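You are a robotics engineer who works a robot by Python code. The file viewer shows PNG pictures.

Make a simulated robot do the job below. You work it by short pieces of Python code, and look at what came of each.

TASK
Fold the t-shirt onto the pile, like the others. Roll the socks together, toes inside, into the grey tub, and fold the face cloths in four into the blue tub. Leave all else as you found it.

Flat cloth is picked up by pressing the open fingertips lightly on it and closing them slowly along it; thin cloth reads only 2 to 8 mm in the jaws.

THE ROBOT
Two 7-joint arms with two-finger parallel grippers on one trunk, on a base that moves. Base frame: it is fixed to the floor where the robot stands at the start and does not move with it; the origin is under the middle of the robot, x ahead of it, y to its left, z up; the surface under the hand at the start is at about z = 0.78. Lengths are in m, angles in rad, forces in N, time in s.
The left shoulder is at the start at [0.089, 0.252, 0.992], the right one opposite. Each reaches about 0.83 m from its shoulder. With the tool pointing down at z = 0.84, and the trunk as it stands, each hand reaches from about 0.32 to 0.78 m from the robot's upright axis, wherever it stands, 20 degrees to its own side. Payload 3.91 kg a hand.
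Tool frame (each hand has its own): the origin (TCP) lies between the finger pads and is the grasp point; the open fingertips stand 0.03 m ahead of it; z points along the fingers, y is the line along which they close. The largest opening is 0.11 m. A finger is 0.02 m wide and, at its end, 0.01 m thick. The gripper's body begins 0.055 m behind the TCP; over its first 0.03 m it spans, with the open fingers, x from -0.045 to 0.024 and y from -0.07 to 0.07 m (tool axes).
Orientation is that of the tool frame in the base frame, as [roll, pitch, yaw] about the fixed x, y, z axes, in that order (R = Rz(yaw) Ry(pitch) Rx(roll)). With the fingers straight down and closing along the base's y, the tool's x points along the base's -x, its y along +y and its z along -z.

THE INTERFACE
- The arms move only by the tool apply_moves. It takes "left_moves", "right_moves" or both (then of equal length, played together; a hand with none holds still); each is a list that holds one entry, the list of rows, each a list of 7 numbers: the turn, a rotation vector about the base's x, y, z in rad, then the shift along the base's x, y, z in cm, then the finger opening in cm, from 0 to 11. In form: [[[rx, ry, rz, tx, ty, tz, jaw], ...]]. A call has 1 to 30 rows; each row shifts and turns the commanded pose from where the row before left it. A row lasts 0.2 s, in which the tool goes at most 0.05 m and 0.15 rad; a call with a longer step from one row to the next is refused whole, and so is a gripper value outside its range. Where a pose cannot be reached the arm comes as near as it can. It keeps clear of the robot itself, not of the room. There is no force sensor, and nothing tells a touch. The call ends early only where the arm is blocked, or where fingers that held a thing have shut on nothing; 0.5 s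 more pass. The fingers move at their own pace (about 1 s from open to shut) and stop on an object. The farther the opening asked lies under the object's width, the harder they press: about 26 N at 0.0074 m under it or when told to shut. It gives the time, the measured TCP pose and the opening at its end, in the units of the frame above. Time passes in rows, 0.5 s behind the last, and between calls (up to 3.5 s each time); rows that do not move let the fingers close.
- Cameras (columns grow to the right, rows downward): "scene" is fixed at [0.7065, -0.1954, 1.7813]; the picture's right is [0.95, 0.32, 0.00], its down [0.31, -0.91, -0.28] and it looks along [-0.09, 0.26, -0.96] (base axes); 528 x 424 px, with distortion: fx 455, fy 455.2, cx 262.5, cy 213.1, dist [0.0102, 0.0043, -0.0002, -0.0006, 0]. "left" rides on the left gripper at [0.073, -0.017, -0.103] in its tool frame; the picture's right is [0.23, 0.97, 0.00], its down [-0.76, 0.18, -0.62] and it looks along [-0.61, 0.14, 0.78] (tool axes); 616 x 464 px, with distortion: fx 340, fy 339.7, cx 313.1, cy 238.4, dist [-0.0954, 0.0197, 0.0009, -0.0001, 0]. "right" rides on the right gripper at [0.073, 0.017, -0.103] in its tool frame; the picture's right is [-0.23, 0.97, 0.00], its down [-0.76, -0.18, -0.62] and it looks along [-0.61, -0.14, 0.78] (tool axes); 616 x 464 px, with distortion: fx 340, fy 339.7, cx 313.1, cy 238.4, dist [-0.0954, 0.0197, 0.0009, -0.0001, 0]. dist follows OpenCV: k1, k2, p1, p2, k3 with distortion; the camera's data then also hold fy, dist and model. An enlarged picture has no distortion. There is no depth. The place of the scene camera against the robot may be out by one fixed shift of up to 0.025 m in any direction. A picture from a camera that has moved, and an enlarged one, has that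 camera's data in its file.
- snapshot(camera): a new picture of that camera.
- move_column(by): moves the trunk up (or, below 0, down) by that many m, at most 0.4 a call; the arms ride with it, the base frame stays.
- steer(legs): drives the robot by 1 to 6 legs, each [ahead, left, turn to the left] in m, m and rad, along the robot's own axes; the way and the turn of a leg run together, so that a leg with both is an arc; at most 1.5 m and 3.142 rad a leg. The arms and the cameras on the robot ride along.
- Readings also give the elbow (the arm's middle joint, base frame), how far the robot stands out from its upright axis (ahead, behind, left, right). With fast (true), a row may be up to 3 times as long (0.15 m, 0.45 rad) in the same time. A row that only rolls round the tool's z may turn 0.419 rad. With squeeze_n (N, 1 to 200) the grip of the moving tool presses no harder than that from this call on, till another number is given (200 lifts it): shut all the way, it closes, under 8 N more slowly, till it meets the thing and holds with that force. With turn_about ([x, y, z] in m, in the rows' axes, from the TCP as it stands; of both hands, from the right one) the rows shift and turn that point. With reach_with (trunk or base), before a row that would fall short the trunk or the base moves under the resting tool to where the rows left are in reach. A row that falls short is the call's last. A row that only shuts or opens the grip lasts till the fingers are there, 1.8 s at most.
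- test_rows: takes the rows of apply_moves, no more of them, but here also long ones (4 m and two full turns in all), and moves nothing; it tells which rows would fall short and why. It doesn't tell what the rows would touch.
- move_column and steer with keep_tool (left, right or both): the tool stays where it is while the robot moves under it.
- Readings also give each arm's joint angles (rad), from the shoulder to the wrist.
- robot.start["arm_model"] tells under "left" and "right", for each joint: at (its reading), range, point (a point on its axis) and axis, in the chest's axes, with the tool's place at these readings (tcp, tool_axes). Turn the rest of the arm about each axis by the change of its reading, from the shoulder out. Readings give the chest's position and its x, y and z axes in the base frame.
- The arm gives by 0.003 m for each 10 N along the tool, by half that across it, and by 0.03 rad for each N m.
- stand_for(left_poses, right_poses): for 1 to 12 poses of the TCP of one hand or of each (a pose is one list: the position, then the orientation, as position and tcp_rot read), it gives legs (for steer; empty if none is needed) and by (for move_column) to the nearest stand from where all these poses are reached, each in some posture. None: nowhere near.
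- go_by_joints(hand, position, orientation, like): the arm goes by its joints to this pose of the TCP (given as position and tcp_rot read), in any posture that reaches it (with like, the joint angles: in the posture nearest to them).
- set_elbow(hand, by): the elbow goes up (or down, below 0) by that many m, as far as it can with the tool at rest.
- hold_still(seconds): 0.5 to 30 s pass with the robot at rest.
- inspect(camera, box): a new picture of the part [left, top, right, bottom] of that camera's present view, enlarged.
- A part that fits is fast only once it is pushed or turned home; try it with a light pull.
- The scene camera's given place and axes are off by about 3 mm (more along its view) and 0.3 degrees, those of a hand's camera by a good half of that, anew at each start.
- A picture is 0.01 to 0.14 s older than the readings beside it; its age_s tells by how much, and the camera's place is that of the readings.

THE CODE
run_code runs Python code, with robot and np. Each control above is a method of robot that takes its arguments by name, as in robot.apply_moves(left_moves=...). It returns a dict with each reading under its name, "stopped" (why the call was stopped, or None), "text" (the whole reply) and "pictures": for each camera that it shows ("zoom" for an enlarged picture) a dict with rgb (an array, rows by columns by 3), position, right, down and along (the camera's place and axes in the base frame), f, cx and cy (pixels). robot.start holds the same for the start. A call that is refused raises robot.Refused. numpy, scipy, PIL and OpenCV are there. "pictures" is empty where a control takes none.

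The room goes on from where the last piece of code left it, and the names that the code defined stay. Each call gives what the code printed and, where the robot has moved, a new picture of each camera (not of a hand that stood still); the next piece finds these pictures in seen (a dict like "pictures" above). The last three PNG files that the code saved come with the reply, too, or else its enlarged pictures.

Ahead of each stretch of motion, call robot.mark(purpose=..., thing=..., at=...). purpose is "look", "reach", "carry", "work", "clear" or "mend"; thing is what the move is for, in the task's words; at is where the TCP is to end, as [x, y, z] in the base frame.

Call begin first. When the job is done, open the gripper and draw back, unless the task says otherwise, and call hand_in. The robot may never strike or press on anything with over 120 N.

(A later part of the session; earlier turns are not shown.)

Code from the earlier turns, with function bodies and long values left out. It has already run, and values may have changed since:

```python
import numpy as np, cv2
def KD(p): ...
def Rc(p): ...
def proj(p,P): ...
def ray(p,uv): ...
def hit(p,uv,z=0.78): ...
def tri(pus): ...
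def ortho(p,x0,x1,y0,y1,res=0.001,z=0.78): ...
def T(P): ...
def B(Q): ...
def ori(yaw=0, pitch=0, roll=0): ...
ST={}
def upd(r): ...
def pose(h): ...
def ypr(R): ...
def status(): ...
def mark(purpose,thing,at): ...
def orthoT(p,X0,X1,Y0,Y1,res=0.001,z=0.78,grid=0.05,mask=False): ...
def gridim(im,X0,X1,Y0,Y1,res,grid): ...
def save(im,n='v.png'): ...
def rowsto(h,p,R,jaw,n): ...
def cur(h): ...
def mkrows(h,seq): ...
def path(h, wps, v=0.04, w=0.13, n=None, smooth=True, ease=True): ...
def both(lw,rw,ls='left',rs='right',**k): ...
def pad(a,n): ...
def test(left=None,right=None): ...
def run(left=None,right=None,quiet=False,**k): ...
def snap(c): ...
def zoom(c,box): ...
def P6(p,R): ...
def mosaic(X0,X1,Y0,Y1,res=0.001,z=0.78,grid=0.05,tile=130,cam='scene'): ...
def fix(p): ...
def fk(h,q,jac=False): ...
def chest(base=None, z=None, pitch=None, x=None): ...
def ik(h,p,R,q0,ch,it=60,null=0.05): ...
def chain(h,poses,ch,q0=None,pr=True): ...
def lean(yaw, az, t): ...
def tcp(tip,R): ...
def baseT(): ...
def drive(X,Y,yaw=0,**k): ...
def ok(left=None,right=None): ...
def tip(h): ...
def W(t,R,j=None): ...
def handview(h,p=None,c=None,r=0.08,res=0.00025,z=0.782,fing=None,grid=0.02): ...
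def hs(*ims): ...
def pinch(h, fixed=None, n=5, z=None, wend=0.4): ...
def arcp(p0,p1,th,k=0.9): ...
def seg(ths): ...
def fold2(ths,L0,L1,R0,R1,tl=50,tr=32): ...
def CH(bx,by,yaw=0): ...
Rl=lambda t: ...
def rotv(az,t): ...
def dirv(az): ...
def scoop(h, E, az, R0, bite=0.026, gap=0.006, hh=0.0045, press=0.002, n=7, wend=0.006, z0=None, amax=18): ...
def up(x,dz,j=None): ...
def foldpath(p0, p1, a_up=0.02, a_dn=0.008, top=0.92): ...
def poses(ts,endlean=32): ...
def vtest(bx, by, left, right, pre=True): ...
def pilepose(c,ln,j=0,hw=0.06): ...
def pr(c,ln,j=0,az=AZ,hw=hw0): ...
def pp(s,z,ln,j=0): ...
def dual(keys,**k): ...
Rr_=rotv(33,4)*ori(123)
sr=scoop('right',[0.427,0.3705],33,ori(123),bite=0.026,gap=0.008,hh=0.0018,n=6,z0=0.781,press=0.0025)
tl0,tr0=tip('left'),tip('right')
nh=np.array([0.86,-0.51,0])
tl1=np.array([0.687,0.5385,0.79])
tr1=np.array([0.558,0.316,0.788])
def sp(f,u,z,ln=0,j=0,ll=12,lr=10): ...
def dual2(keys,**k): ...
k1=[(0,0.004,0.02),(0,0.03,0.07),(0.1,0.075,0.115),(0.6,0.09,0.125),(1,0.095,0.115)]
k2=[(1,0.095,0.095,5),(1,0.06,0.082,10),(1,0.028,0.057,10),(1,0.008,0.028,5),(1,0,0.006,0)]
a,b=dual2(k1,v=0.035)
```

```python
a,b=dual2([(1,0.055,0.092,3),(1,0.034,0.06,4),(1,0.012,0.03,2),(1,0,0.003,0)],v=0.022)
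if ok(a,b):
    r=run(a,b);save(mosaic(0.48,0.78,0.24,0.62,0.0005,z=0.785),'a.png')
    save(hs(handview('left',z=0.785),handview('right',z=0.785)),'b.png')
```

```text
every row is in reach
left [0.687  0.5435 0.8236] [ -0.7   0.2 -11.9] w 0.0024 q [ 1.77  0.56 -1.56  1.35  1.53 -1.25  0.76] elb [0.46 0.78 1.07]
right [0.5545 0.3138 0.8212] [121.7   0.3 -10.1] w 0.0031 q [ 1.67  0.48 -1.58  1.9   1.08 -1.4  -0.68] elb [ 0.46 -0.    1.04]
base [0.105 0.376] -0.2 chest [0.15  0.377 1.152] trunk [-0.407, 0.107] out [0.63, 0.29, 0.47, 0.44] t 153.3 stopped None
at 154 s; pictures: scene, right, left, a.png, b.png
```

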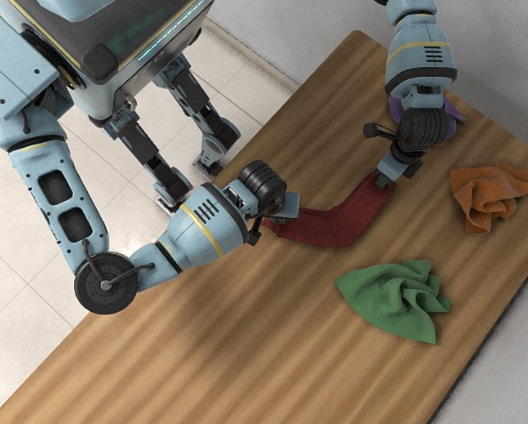

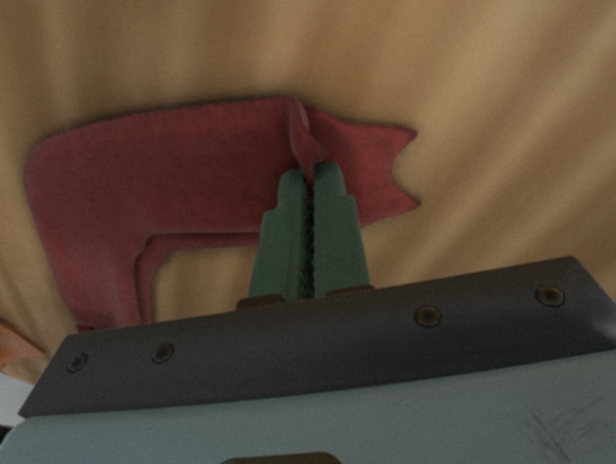

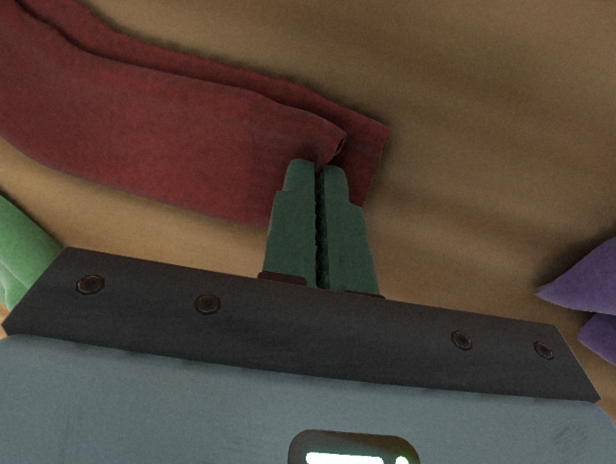

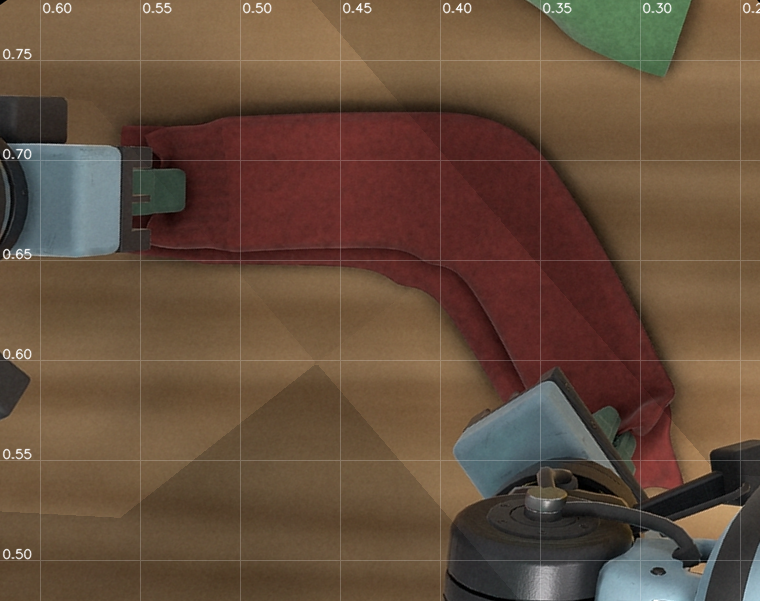

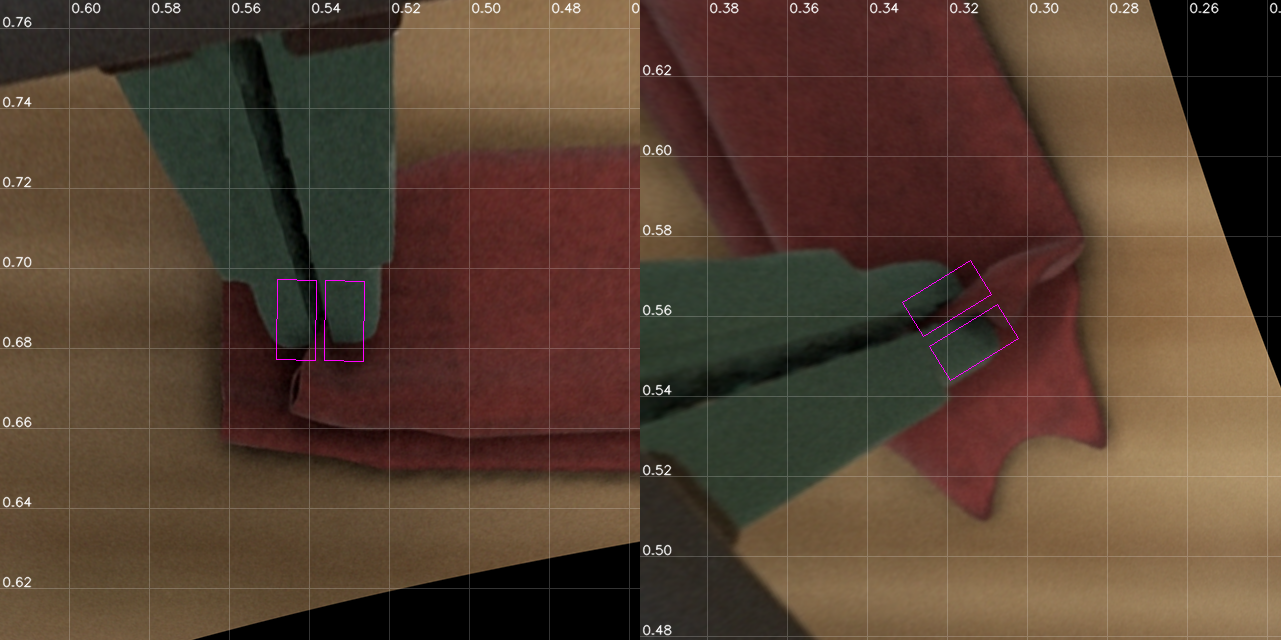

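```python
d33=dirv(33)
def rel(t,azin,R0,ks):
    n=dirv(azin);return [W(np.array(t)-n*u+[0,0,z],rotv(azin,ln)*R0,j) for u,z,ln,j in ks]
tl2=tl1+np.array([-0.004,0.007,0]);tr2=tr1+np.array([-0.007,0.001,0])
ks=[(-0.002,0.008,13,0),(0,0.005,15,0),(0.002,0.006,17,1.3),(0.008,0.008,19,2.4),(0.019,0.011,19,3.0),(0.03,0.022,15,3.0),(0.035,0.05,9,3.0),(0.03,0.08,4,3.0)]
a=rel(tl2,-90,ori(-1),ks);b=rel(tr2,33,ori(122),ks)
a+=path(a[-1],[W([0.66,0.56,0.92],ori(-8),3.0)],v=0.03)
mark('clear','socks',b[-1][0])
if ok(a,pad(b,len(a))):
    r=run(a,b);save(mosaic(0.48,0.78,0.24,0.62,0.0005,z=0.785),'a.png')
    save(hs(zoom('right',[180,30,460,240])['rgb'],handview('right',z=0.785,c=[0.55,0.31])),'b.png')
```

```text
every row is in reach
left [0.6603 0.5597 0.9513] [-7.7 -0.  -0.1] w 0.0299 q [ 2.02  0.61 -1.57  1.57  1.57 -1.57  0.83] elb [0.46 0.79 1.14]
right [0.5246 0.3001 0.8985] [ 1.219e+02  1.000e-01 -4.000e+00] w 0.0304 q [ 1.78  0.51 -1.48  2.03  1.31 -1.6  -0.63] elb [ 0.46 -0.01  1.07]
base [0.105 0.376] -0.2 chest [0.15  0.377 1.152] trunk [-0.407, 0.107] out [0.6, 0.29, 0.48, 0.45] t 156.3 stopped None
at 156 s; pictures: scene, right, left, a.png, b.png
```

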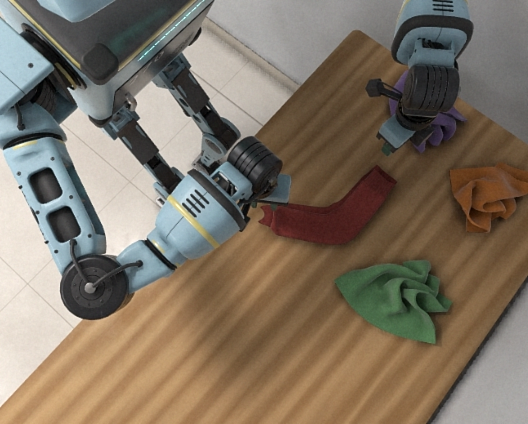

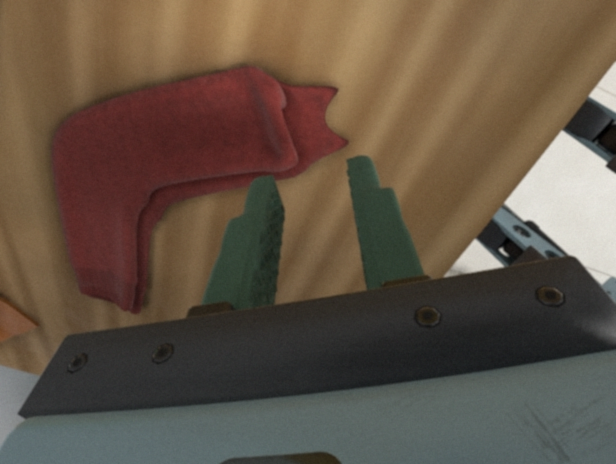

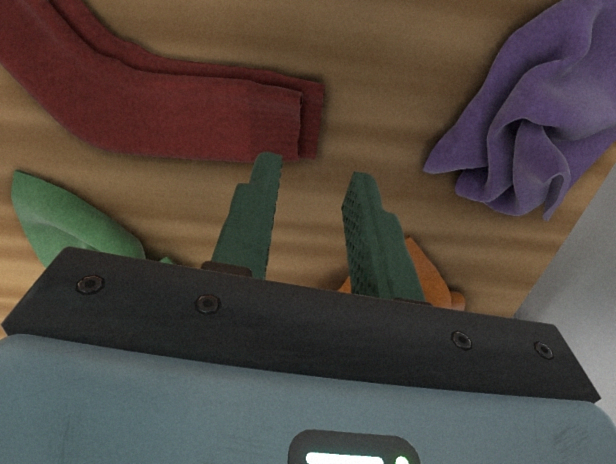

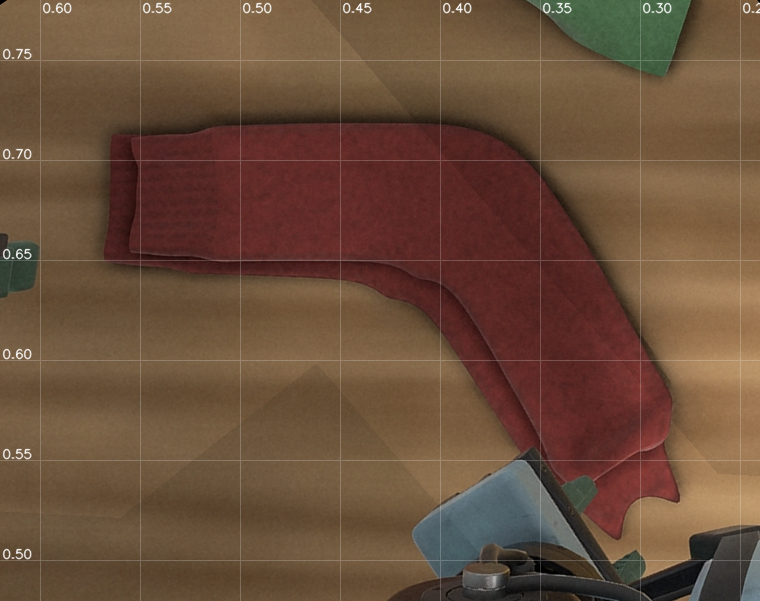

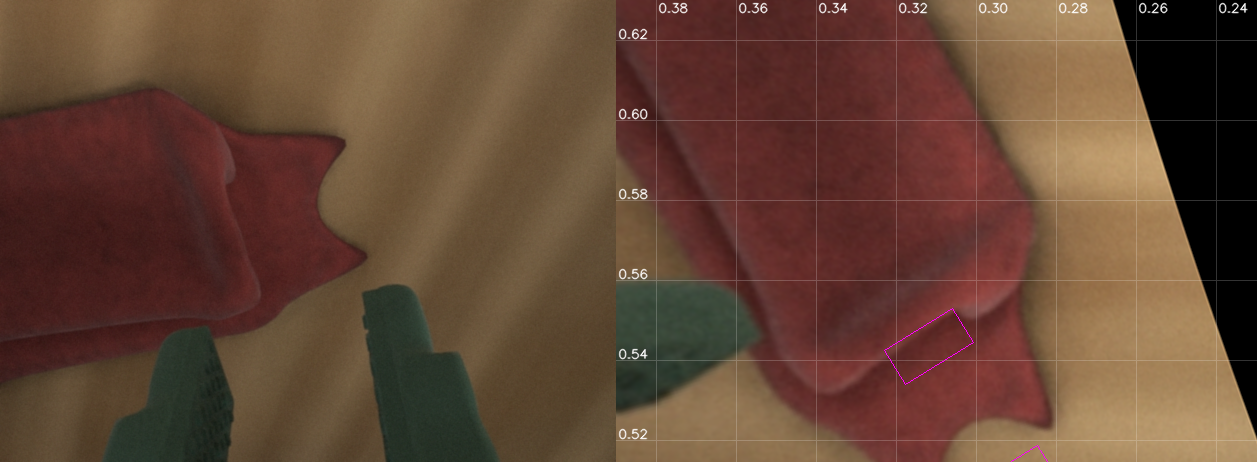

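```python
RA=31
mark('reach','socks',[0.54,0.305,0.85])
drive(0.19,0.23)
sl=scoop('left',[0.530,0.296],RA,ori(RA-90),bite=0.036,gap=0.012,hh=0.005,n=7)
a,b=both([up(sl[0],0.045)],[W([0.62,0.09,0.88],ori(112,18),3)],v=0.045,w=0.14)
if ok(a,b):
    r=run(a,b)
    def fing(x): return (x[0]+0.03*x[1].apply([0,0,1]),x[1],x[2]/100)
    save(hs(handview('left',z=0.786,fing=fing(sl[0])),zoom('left',[180,60,460,270])['rgb']),'a.png')
```

```text
base [ 0.197  0.234 -0.153]
every row is in reach
left [0.5368 0.301  0.8581] [-59.    0.1   5.2] w 0.0469 q [ 1.88  0.43 -1.76  2.2   1.25 -1.51  0.78] elb [0.56 0.59 1.09]
right [0.6231 0.0818 0.9085] [111.8  17.7  -0.3] w 0.0304 q [ 1.68  0.8  -1.31  2.    1.57 -1.45 -0.8 ] elb [ 0.49 -0.24  1.07]
base [0.197 0.234] -0.2 chest [0.235 0.233 1.152] trunk [-0.407, 0.108] out [0.51, 0.29, 0.43, 0.54] t 160.6 stopped None
at 161 s; pictures: scene, right, left, a.png
```

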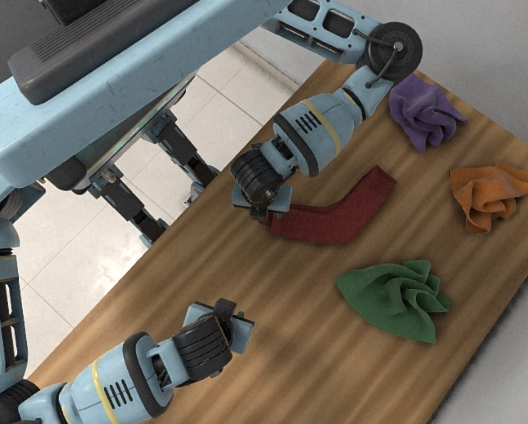

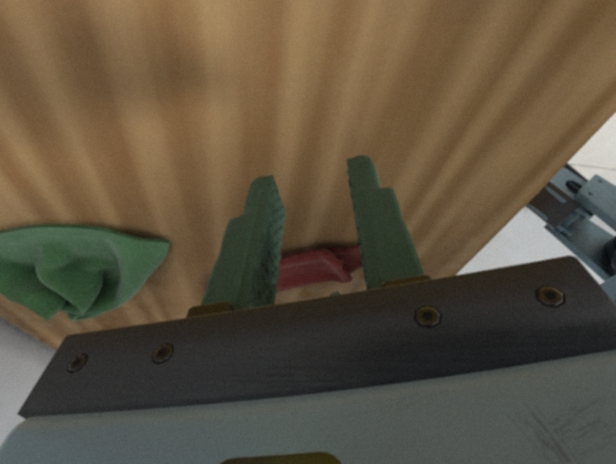

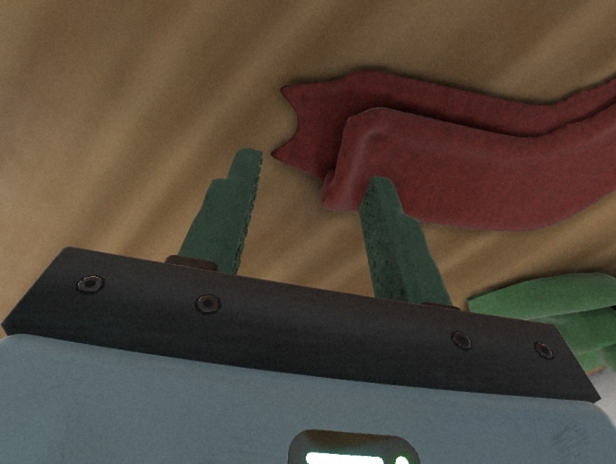

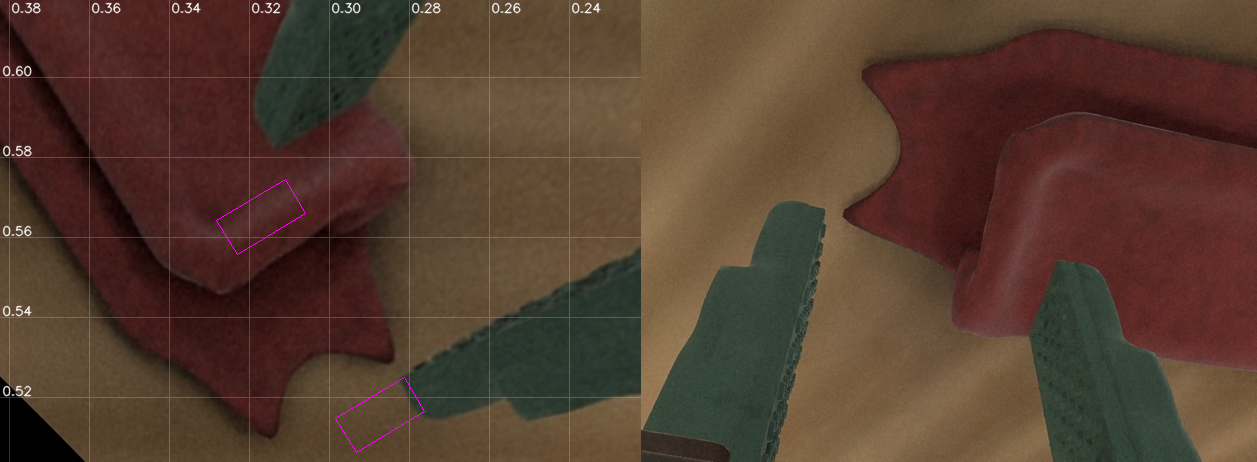

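```python
save(hs(zoom('right',[270,220,373,298])['rgb'],zoom('left',[300,90,420,215])['rgb']),'a.png')
```

```text
at 161 s; pictures: a.png
```

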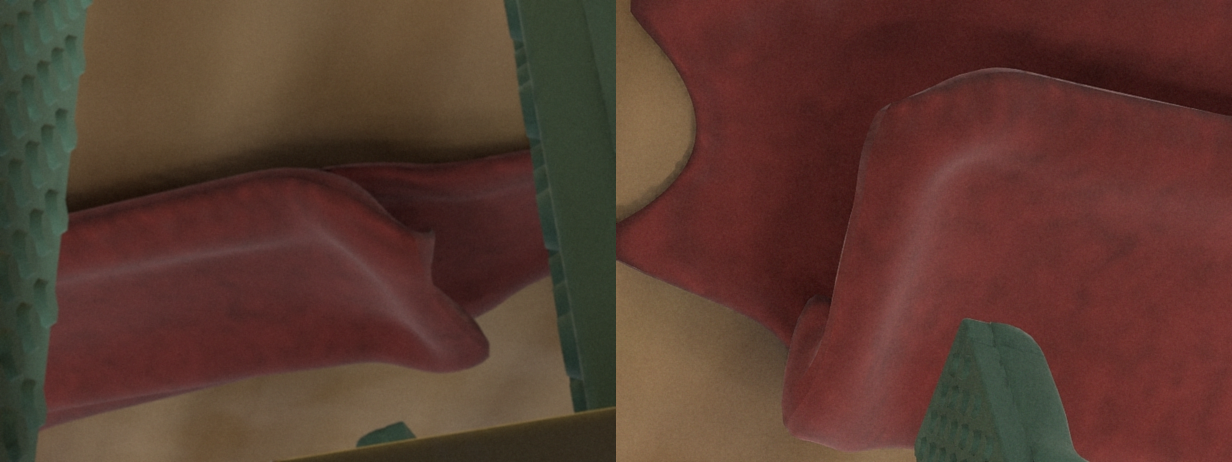

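```python
E=np.array([0.5295,0.303,0])
sl=scoop('left',E,RA,ori(RA-90),bite=0.039,gap=0.012,hh=0.0036,n=8,press=0.0025)
mark('work','socks',sl[-1][0])
a=path('left',[up(sl[0],0.025),up(sl[0],0.008),sl[0]],v=0.02)
r=run(a+[sl[0]]+sl[1:]+[sl[-1]])
save(hs(zoom('right',[270,220,373,298])['rgb'],zoom('left',[220,60,440,230])['rgb']),'a.png');print(tip('left'))
```

```text
left off by [-0.0023 -0.0013  0.003 ] 0.006
left [0.5516 0.3163 0.8143] [-59.1   0.1  14.6] w 0.0053 q [ 1.84  0.4  -1.89  2.17  1.02 -1.54  0.83] elb [0.56 0.59 1.07]
right [0.6224 0.0815 0.9085] [111.9  17.7  -0.3] w 0.0304 q [ 1.68  0.8  -1.32  2.    1.57 -1.45 -0.81] elb [ 0.49 -0.24  1.07]
base [0.197 0.234] -0.2 chest [0.234 0.232 1.152] trunk [-0.407, 0.108] out [0.51, 0.29, 0.42, 0.54] t 163.6 stopped None
[0.55806689 0.32013687 0.78526708]
at 164 s; pictures: scene, left, a.png
```

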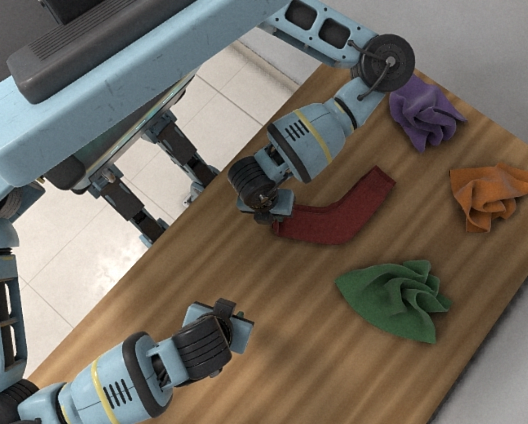

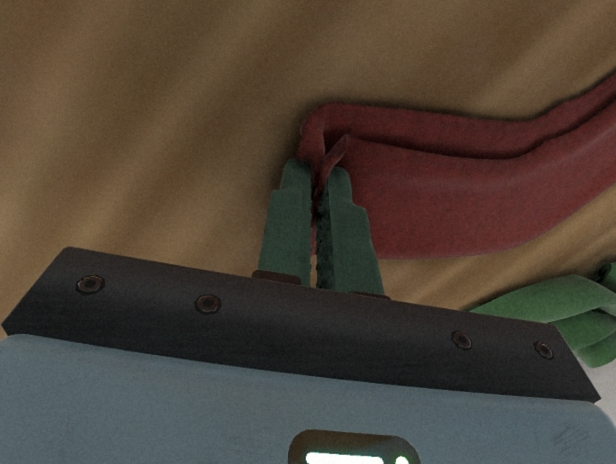

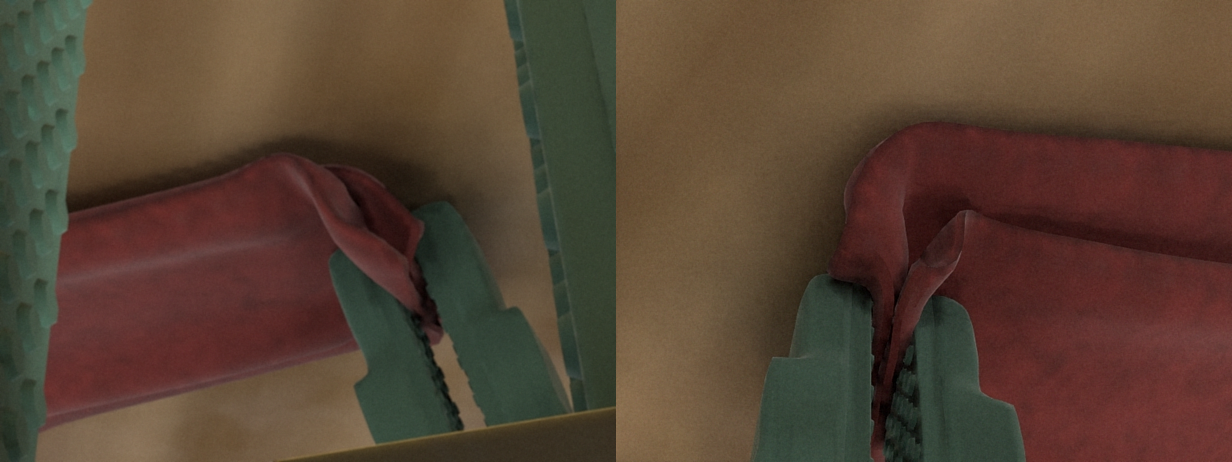

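```python
t0=tip('left');R0=ori(RA-90);n=dirv(RA)
def rp(u,z,ln,j): return W(np.r_[t0[:2],z]+n*u,rotv(RA,ln)*R0,j)
a=path('left',[rp(0.002,0.794,10,0),rp(0.010,0.806,-10,0),rp(0.022,0.809,-32,0),rp(0.030,0.803,-50,0)],v=0.012,w=0.14)
mark('work','socks',a[-1][0])
if ok(a):
    r=run(a)
    save(hs(zoom('right',[230,215,350,305])['rgb'],zoom('left',[200,60,440,240])['rgb']),'a.png');print(tip('left'))
```

```text
every row is in reach
left [0.6035 0.3474 0.8229] [-58.8   0.3 -50.2] w 0.0049 q [ 1.61  0.58 -1.54  1.45  2.12 -1.5  -0.26] elb [0.52 0.64 1.03]
right [0.6232 0.0815 0.9087] [111.9  17.7  -0.3] w 0.0304 q [ 1.68  0.8  -1.32  2.    1.57 -1.45 -0.81] elb [ 0.49 -0.24  1.07]
base [0.197 0.234] -0.2 chest [0.235 0.232 1.152] trunk [-0.407, 0.108] out [0.6, 0.29, 0.48, 0.54] t 166.1 stopped None
[0.5838019  0.335374   0.80370703]
at 166 s; pictures: scene, left, a.png
```

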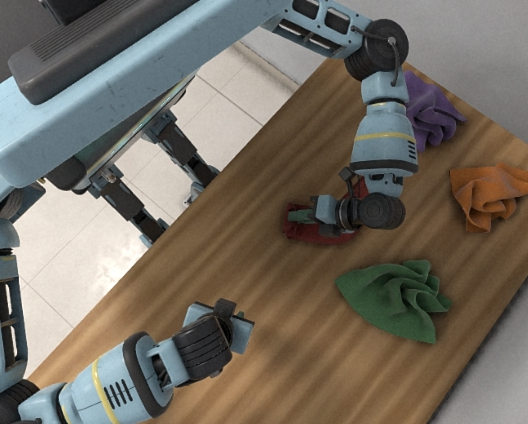

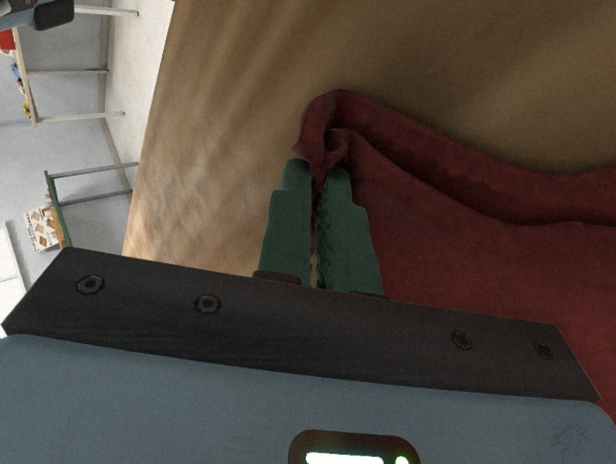

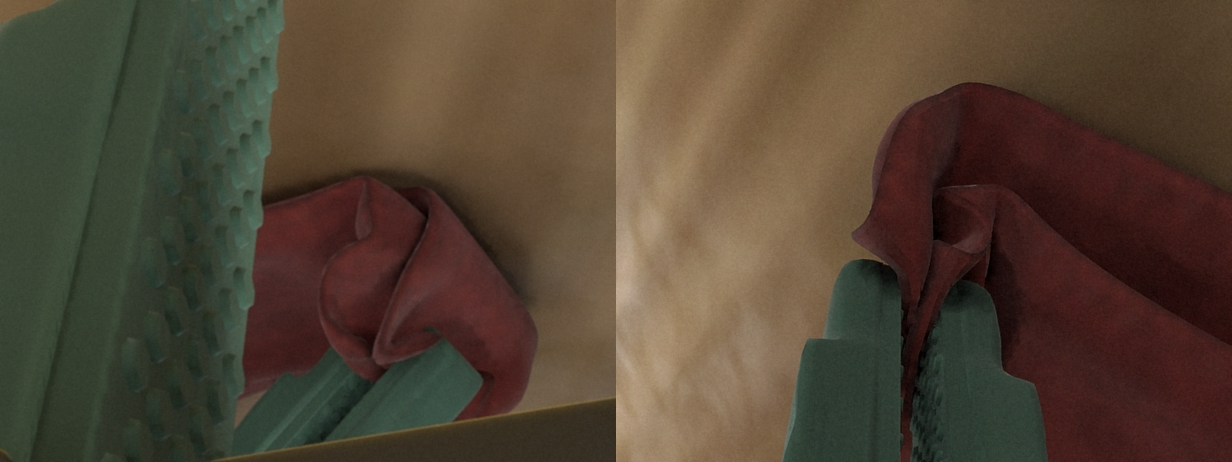

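```python
a=[rp(0.032,0.805,-48,1.3),rp(0.039,0.806,-41,2.0),rp(0.047,0.805,-33,2.4),rp(0.053,0.803,-25,2.6),rp(0.056,0.800,-17,2.6),rp(0.056,0.797,-9,2.6),rp(0.056,0.7955,-2,2.6),rp(0.054,0.812,2,2.6),rp(0.04,0.826,6,3.6),rp(0.028,0.83,10,4.2)]
mark('work','socks',a[-1][0])
if ok(a):
    r=run(a)
    save(hs(zoom('right',[230,215,350,305])['rgb'],zoom('left',[200,60,440,240])['rgb']),'a.png');save(handview('left',z=0.792),'b.png')
```

```text
every row is in reach
left [0.5776 0.3322 0.8602] [-59.    0.1  10.2] w 0.0417 q [ 1.93  0.5  -1.8   2.16  1.2  -1.5   0.68] elb [0.56 0.62 1.11]
right [0.6232 0.0816 0.9085] [111.9  17.7  -0.3] w 0.0304 q [ 1.68  0.8  -1.32  2.    1.57 -1.45 -0.81] elb [ 0.49 -0.24  1.07]
base [0.197 0.234] -0.2 chest [0.235 0.232 1.152] trunk [-0.407, 0.108] out [0.51, 0.29, 0.45, 0.54] t 168.7 stopped None
at 169 s; pictures: scene, left, a.png, b.png
```

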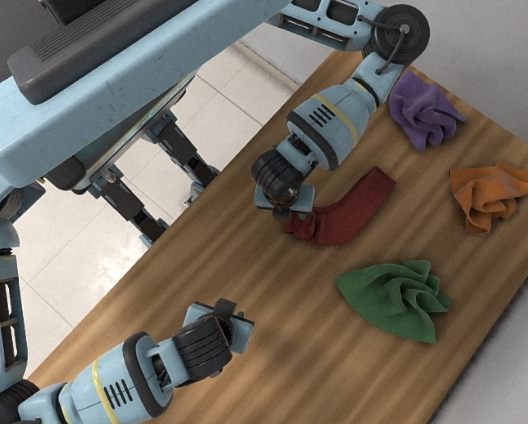

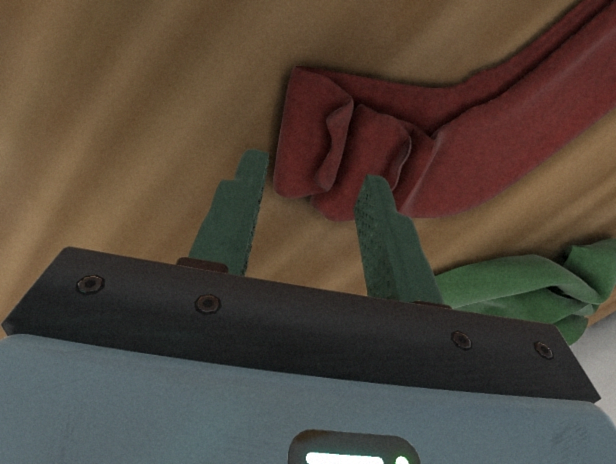

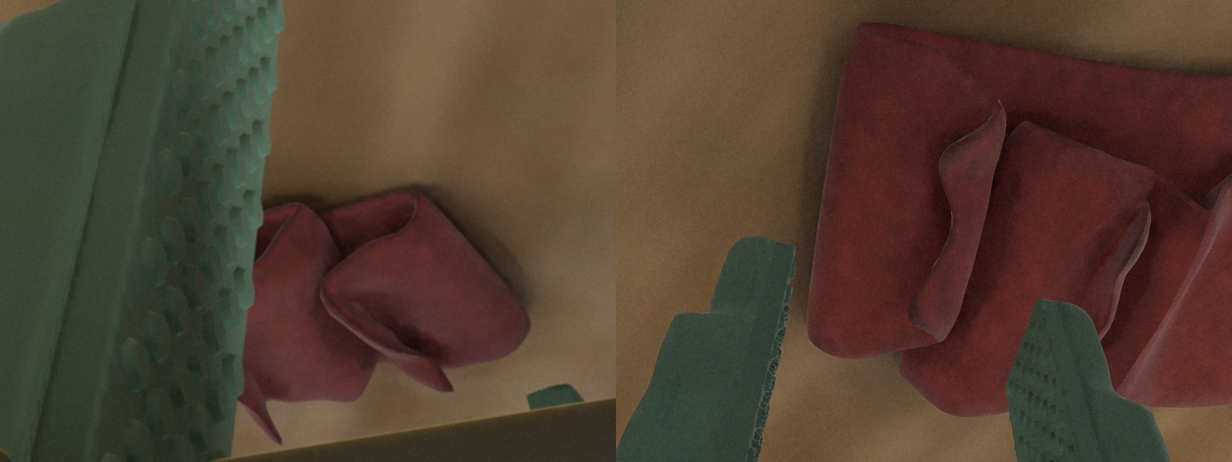

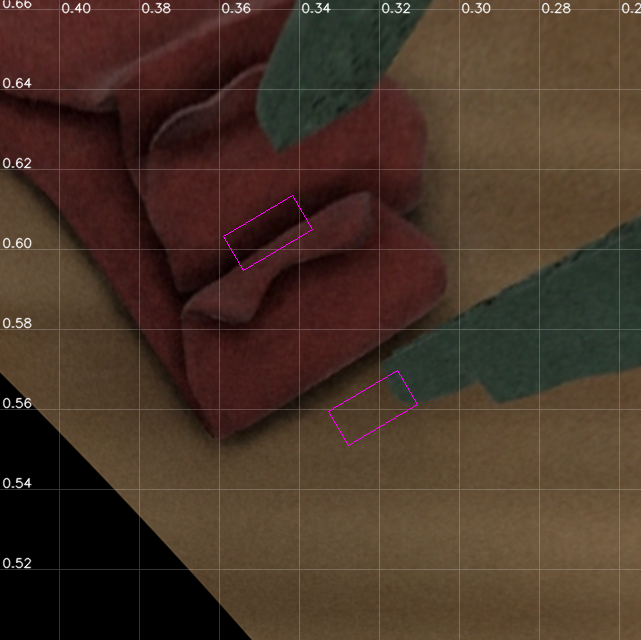

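```python
RA=33;R0=ori(RA-90);n=dirv(RA);E=np.array([0.5715,0.3325,0])
sl=scoop('left',E,RA,R0,bite=0.022,gap=0.008,hh=0.005,n=6,press=0.002,wend=0.006,amax=20)
mark('work','socks',sl[-1][0])
a=path('left',[up(sl[0],0.025),up(sl[0],0.008),sl[0]],v=0.02)
r=run(a+[sl[0]]+sl[1:]+[sl[-1]])
save(hs(zoom('right',[230,215,350,305])['rgb'],zoom('left',[220,60,440,230])['rgb']),'a.png');print(tip('left'))
```

```text
left [0.5776 0.3364 0.8146] [-57.3  -0.   19.7] w 0.0048 q [ 1.87  0.42 -1.92  2.14  0.97 -1.56  0.83] elb [0.56 0.59 1.08]
right [0.6227 0.0814 0.9088] [111.9  17.7  -0.3] w 0.0304 q [ 1.68  0.8  -1.31  2.    1.57 -1.45 -0.8 ] elb [ 0.49 -0.24  1.06]
base [0.197 0.234] -0.2 chest [0.234 0.232 1.152] trunk [-0.407, 0.108] out [0.51, 0.29, 0.43, 0.54] t 176.4 stopped None
[0.58612818 0.34183302 0.78635349]
at 176 s; pictures: scene, left, a.png
```

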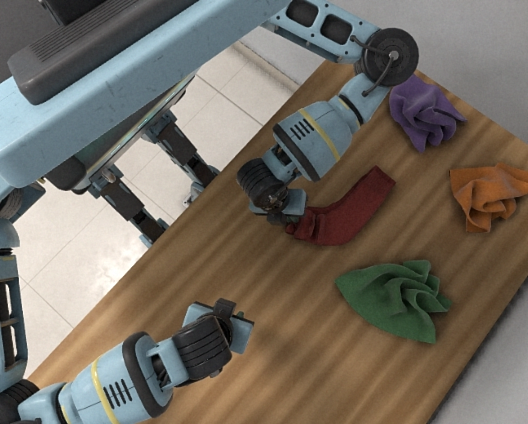

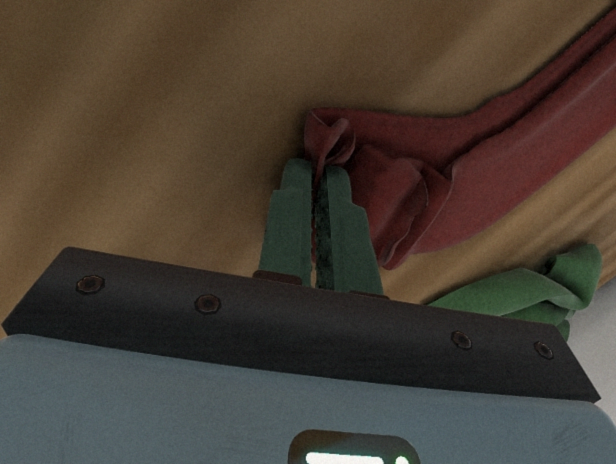

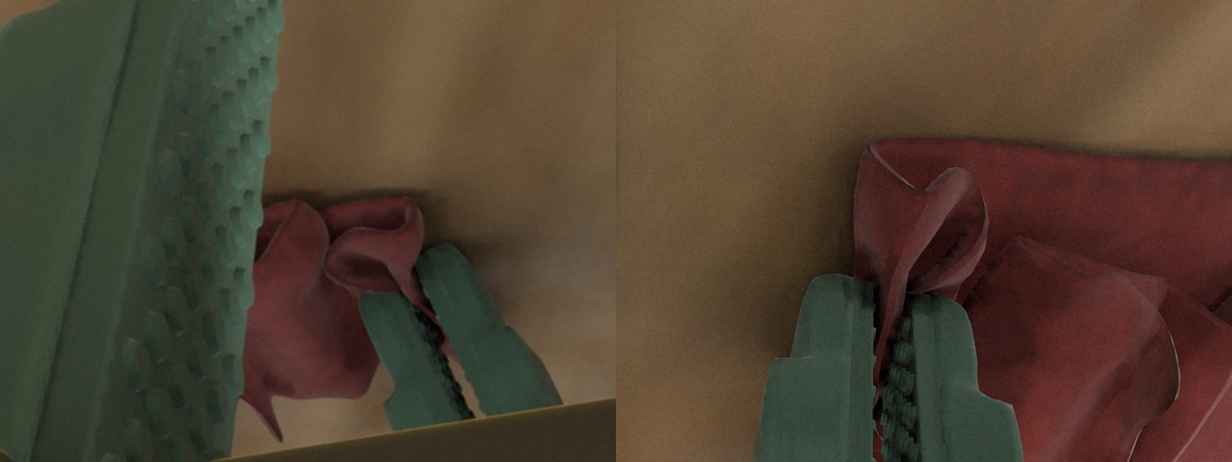

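```python
t0=tip('left')
a=path('left',[rp(0.001,0.796,16,0),rp(0.008,0.811,-5,0),rp(0.022,0.817,-28,0),rp(0.036,0.813,-48,0)],v=0.012,w=0.14)
mark('work','socks',a[-1][0])
if ok(a):
    r=run(a)
    save(hs(zoom('right',[230,215,350,305])['rgb'],zoom('left',[200,60,440,240])['rgb']),'a.png');print(tip('left'))
```

```text
every row is in reach
left [0.6347 0.3743 0.8337] [-57.3  -0.1 -48.1] w 0.0043 q [ 1.66  0.59 -1.54  1.37  2.12 -1.56 -0.3 ] elb [0.53 0.64 1.04]
right [0.6232 0.0815 0.9086] [111.9  17.7  -0.3] w 0.0304 q [ 1.68  0.8  -1.32  2.    1.57 -1.45 -0.81] elb [ 0.49 -0.24  1.07]
base [0.197 0.234] -0.2 chest [0.235 0.232 1.152] trunk [-0.407, 0.108] out [0.62, 0.29, 0.48, 0.54] t 179.7 stopped None
[0.61584938 0.36224522 0.81366706]
at 180 s; pictures: scene, left, a.png
```

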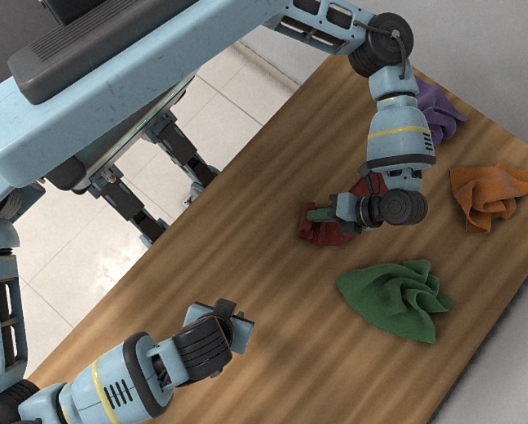

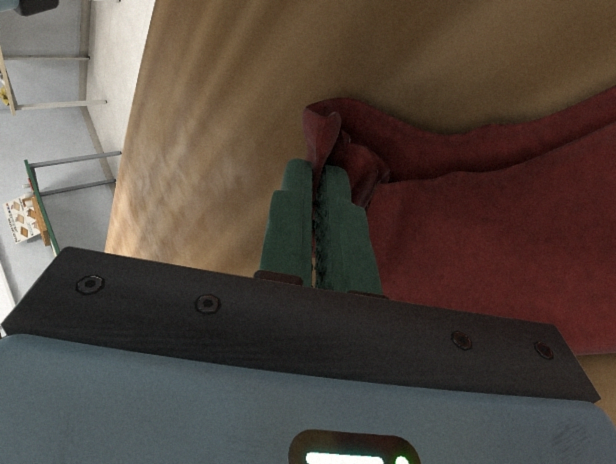

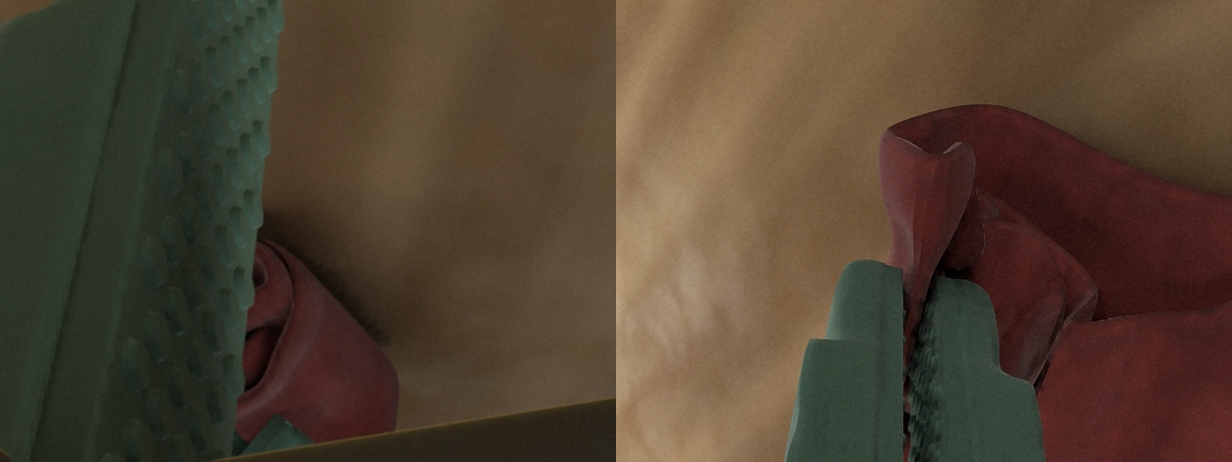

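```python
a=[rp(0.037,0.815,-48,1.2),rp(0.040,0.819,-48,1.8),rp(0.051,0.827,-46,1.8),rp(0.062,0.840,-40,1.8)]
a+=path(a[-1],[rp(0.055,0.858,-15,3.0),rp(0.035,0.85,12,5.0)],v=0.02,w=0.14)
pr_=cur('right');b=[(pr_[0],pr_[1],j) for j in (5,7,9,10)]
mark('work','socks',a[-1][0])
if ok(a):
    r=run(a,b)
    save(hs(zoom('right',[190,200,330,305])['rgb'],zoom('left',[200,60,440,240])['rgb']),'a.png');save(handview('left',z=0.797),'b.png')
```

```text
every row is in reach
left [0.6091 0.3583 0.8788] [-57.   -0.2  12.1] w 0.0503 q [ 2.    0.56 -1.81  2.13  1.25 -1.49  0.61] elb [0.55 0.64 1.13]
right [0.6234 0.0813 0.9084] [ 1.119e+02  1.820e+01 -1.000e-01] w 0.1 q [ 1.68  0.8  -1.31  1.99  1.58 -1.45 -0.82] elb [ 0.49 -0.24  1.07]
base [0.197 0.234] -0.2 chest [0.234 0.232 1.153] trunk [-0.407, 0.108] out [0.51, 0.29, 0.47, 0.54] t 182.7 stopped None
at 183 s; pictures: scene, right, left, a.png, b.png
```

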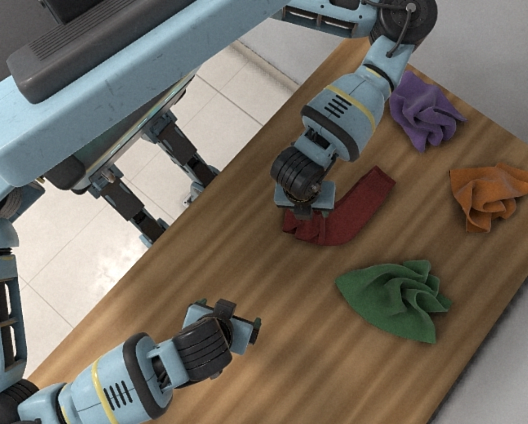

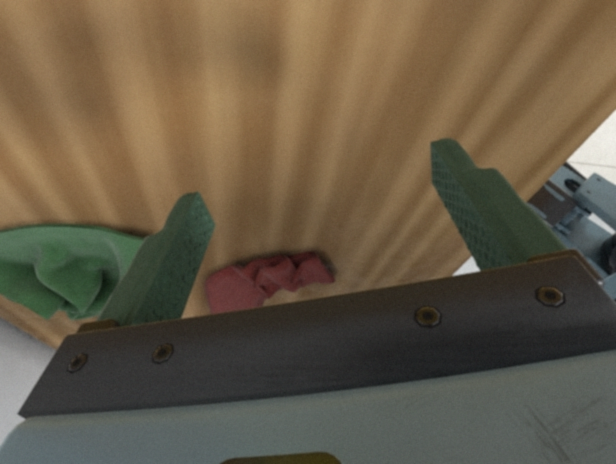

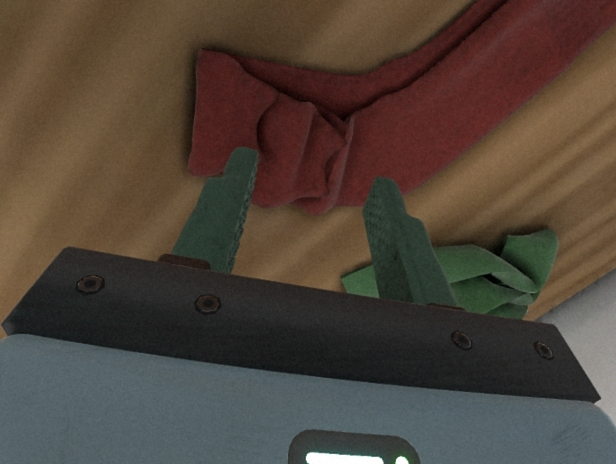

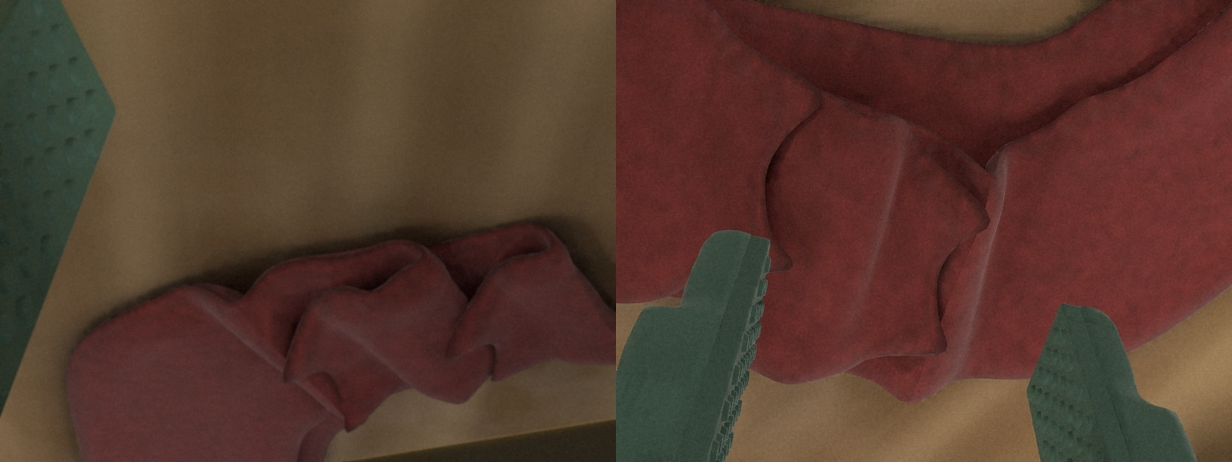

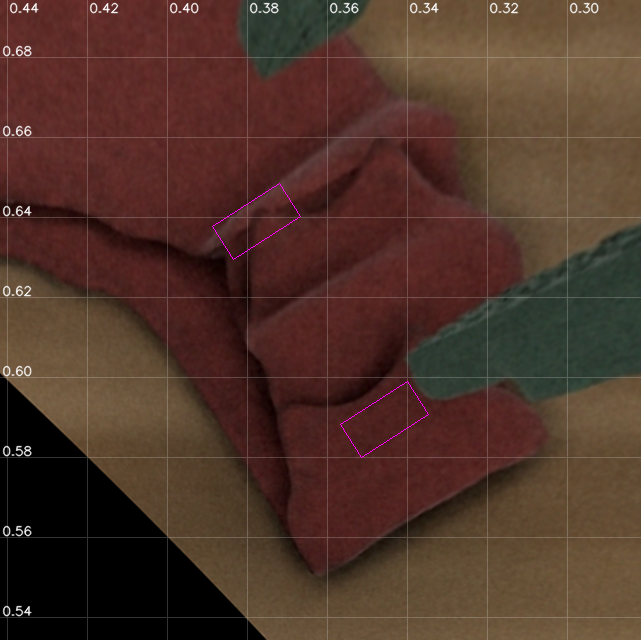

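```python
RA=32;R0=ori(RA-90);n=dirv(RA);E=np.array([0.5695,0.3335,0])
sl=scoop('left',E,RA,R0,bite=0.024,gap=0.009,hh=0.0042,n=6,press=0.002,wend=0.005,amax=20)
mark('mend','socks',sl[-1][0])
a=path('left',[up(sl[0],0.03),up(sl[0],0.008),sl[0]],v=0.022)
r=run(a+[sl[0]]+sl[1:]+[sl[-1]],quiet=True);print(ST['left_width'])
im1=hs(zoom('right',[220,205,360,310])['rgb'],zoom('left',[220,60,440,230])['rgb'])
t0=tip('left')
if ST['left_width']>0.003:
    a=path('left',[rp(0.002,0.797,16,0),rp(0.012,0.815,-4,0),rp(0.032,0.821,-26,0),rp(0.050,0.815,-42,0),rp(0.058,0.806,-50,0)],v=0.014,w=0.14)
    mark('work','socks',a[-1][0])
    r=run(a)
    save(np.vstack([im1,hs(zoom('right',[190,205,330,310])['rgb'],zoom('left',[220,60,440,230])['rgb'])]),'a.png')
```

```text
left off by [-0.0033 -0.0001  0.0024] 0.011
0.0037
left [0.652  0.3884 0.8257] [-58.   -0.  -50.2] w 0.0036 q [ 1.67  0.55 -1.57  1.22  2.17 -1.62 -0.41] elb [0.53 0.63 1.04]
right [0.6231 0.0817 0.9086] [ 1.119e+02  1.820e+01 -1.000e-01] w 0.1 q [ 1.68  0.81 -1.31  1.99  1.58 -1.45 -0.81] elb [ 0.49 -0.24  1.06]
base [0.197 0.234] -0.2 chest [0.235 0.233 1.152] trunk [-0.407, 0.108] out [0.64, 0.29, 0.47, 0.54] t 188.1 stopped None
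at 188 s; pictures: scene, left, a.png
```

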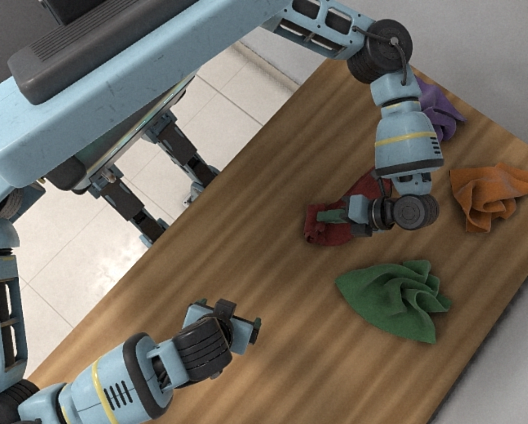

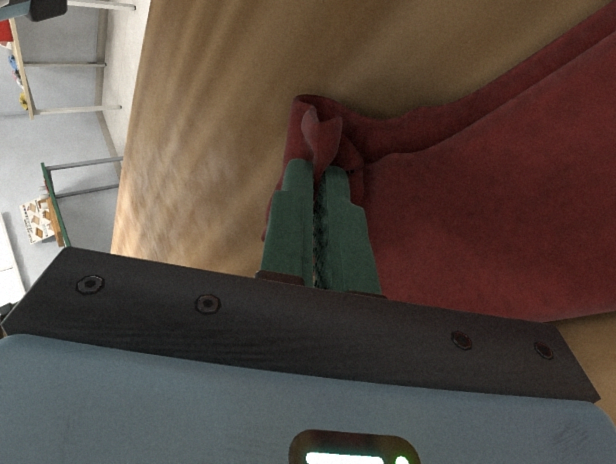

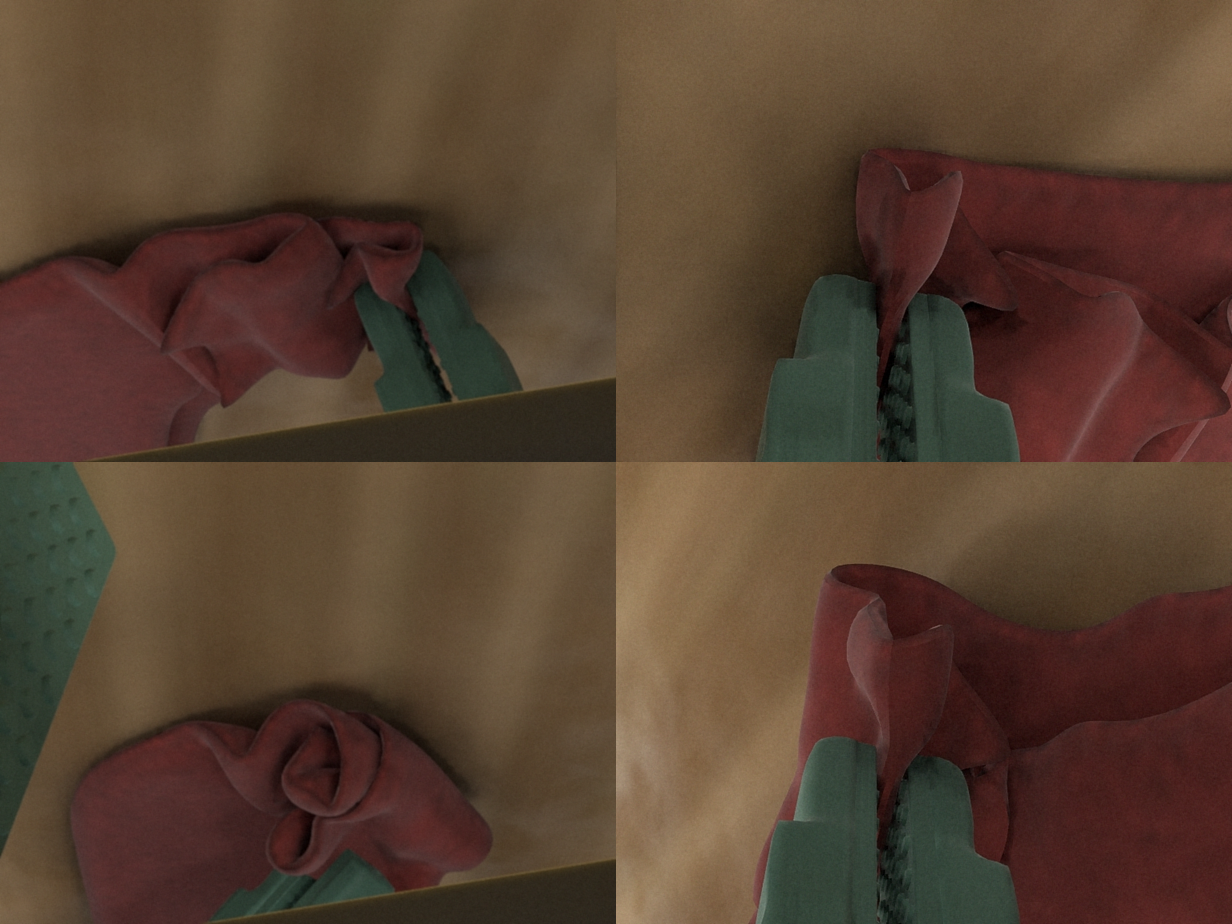

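```python
a=[rp(0.062,0.803,-50,0),rp(0.063,0.805,-50,1.1),rp(0.065,0.808,-50,1.6),rp(0.075,0.816,-49,1.6),rp(0.086,0.828,-44,1.6)]
a+=path(a[-1],[rp(0.08,0.855,-15,3.2),rp(0.055,0.85,10,5.5)],v=0.02,w=0.14)
mark('work','socks',a[-1][0])
if ok(a):
    r=run(a)
    save(hs(zoom('right',[190,200,330,305])['rgb'],zoom('left',[200,60,440,240])['rgb']),'a.png');save(handview('left',z=0.797),'b.png')
```

```text
every row is in reach
left [0.6256 0.372  0.88  ] [-58.1  -0.   10.1] w 0.0554 q [ 2.02  0.61 -1.81  2.08  1.29 -1.44  0.5 ] elb [0.54 0.65 1.13]
right [0.6231 0.0817 0.9084] [ 1.119e+02  1.820e+01 -1.000e-01] w 0.1 q [ 1.68  0.81 -1.31  1.99  1.58 -1.45 -0.81] elb [ 0.49 -0.24  1.06]
base [0.197 0.234] -0.2 chest [0.235 0.232 1.152] trunk [-0.407, 0.108] out [0.51, 0.29, 0.49, 0.54] t 191.2 stopped None
at 191 s; pictures: scene, left, a.png, b.png
```

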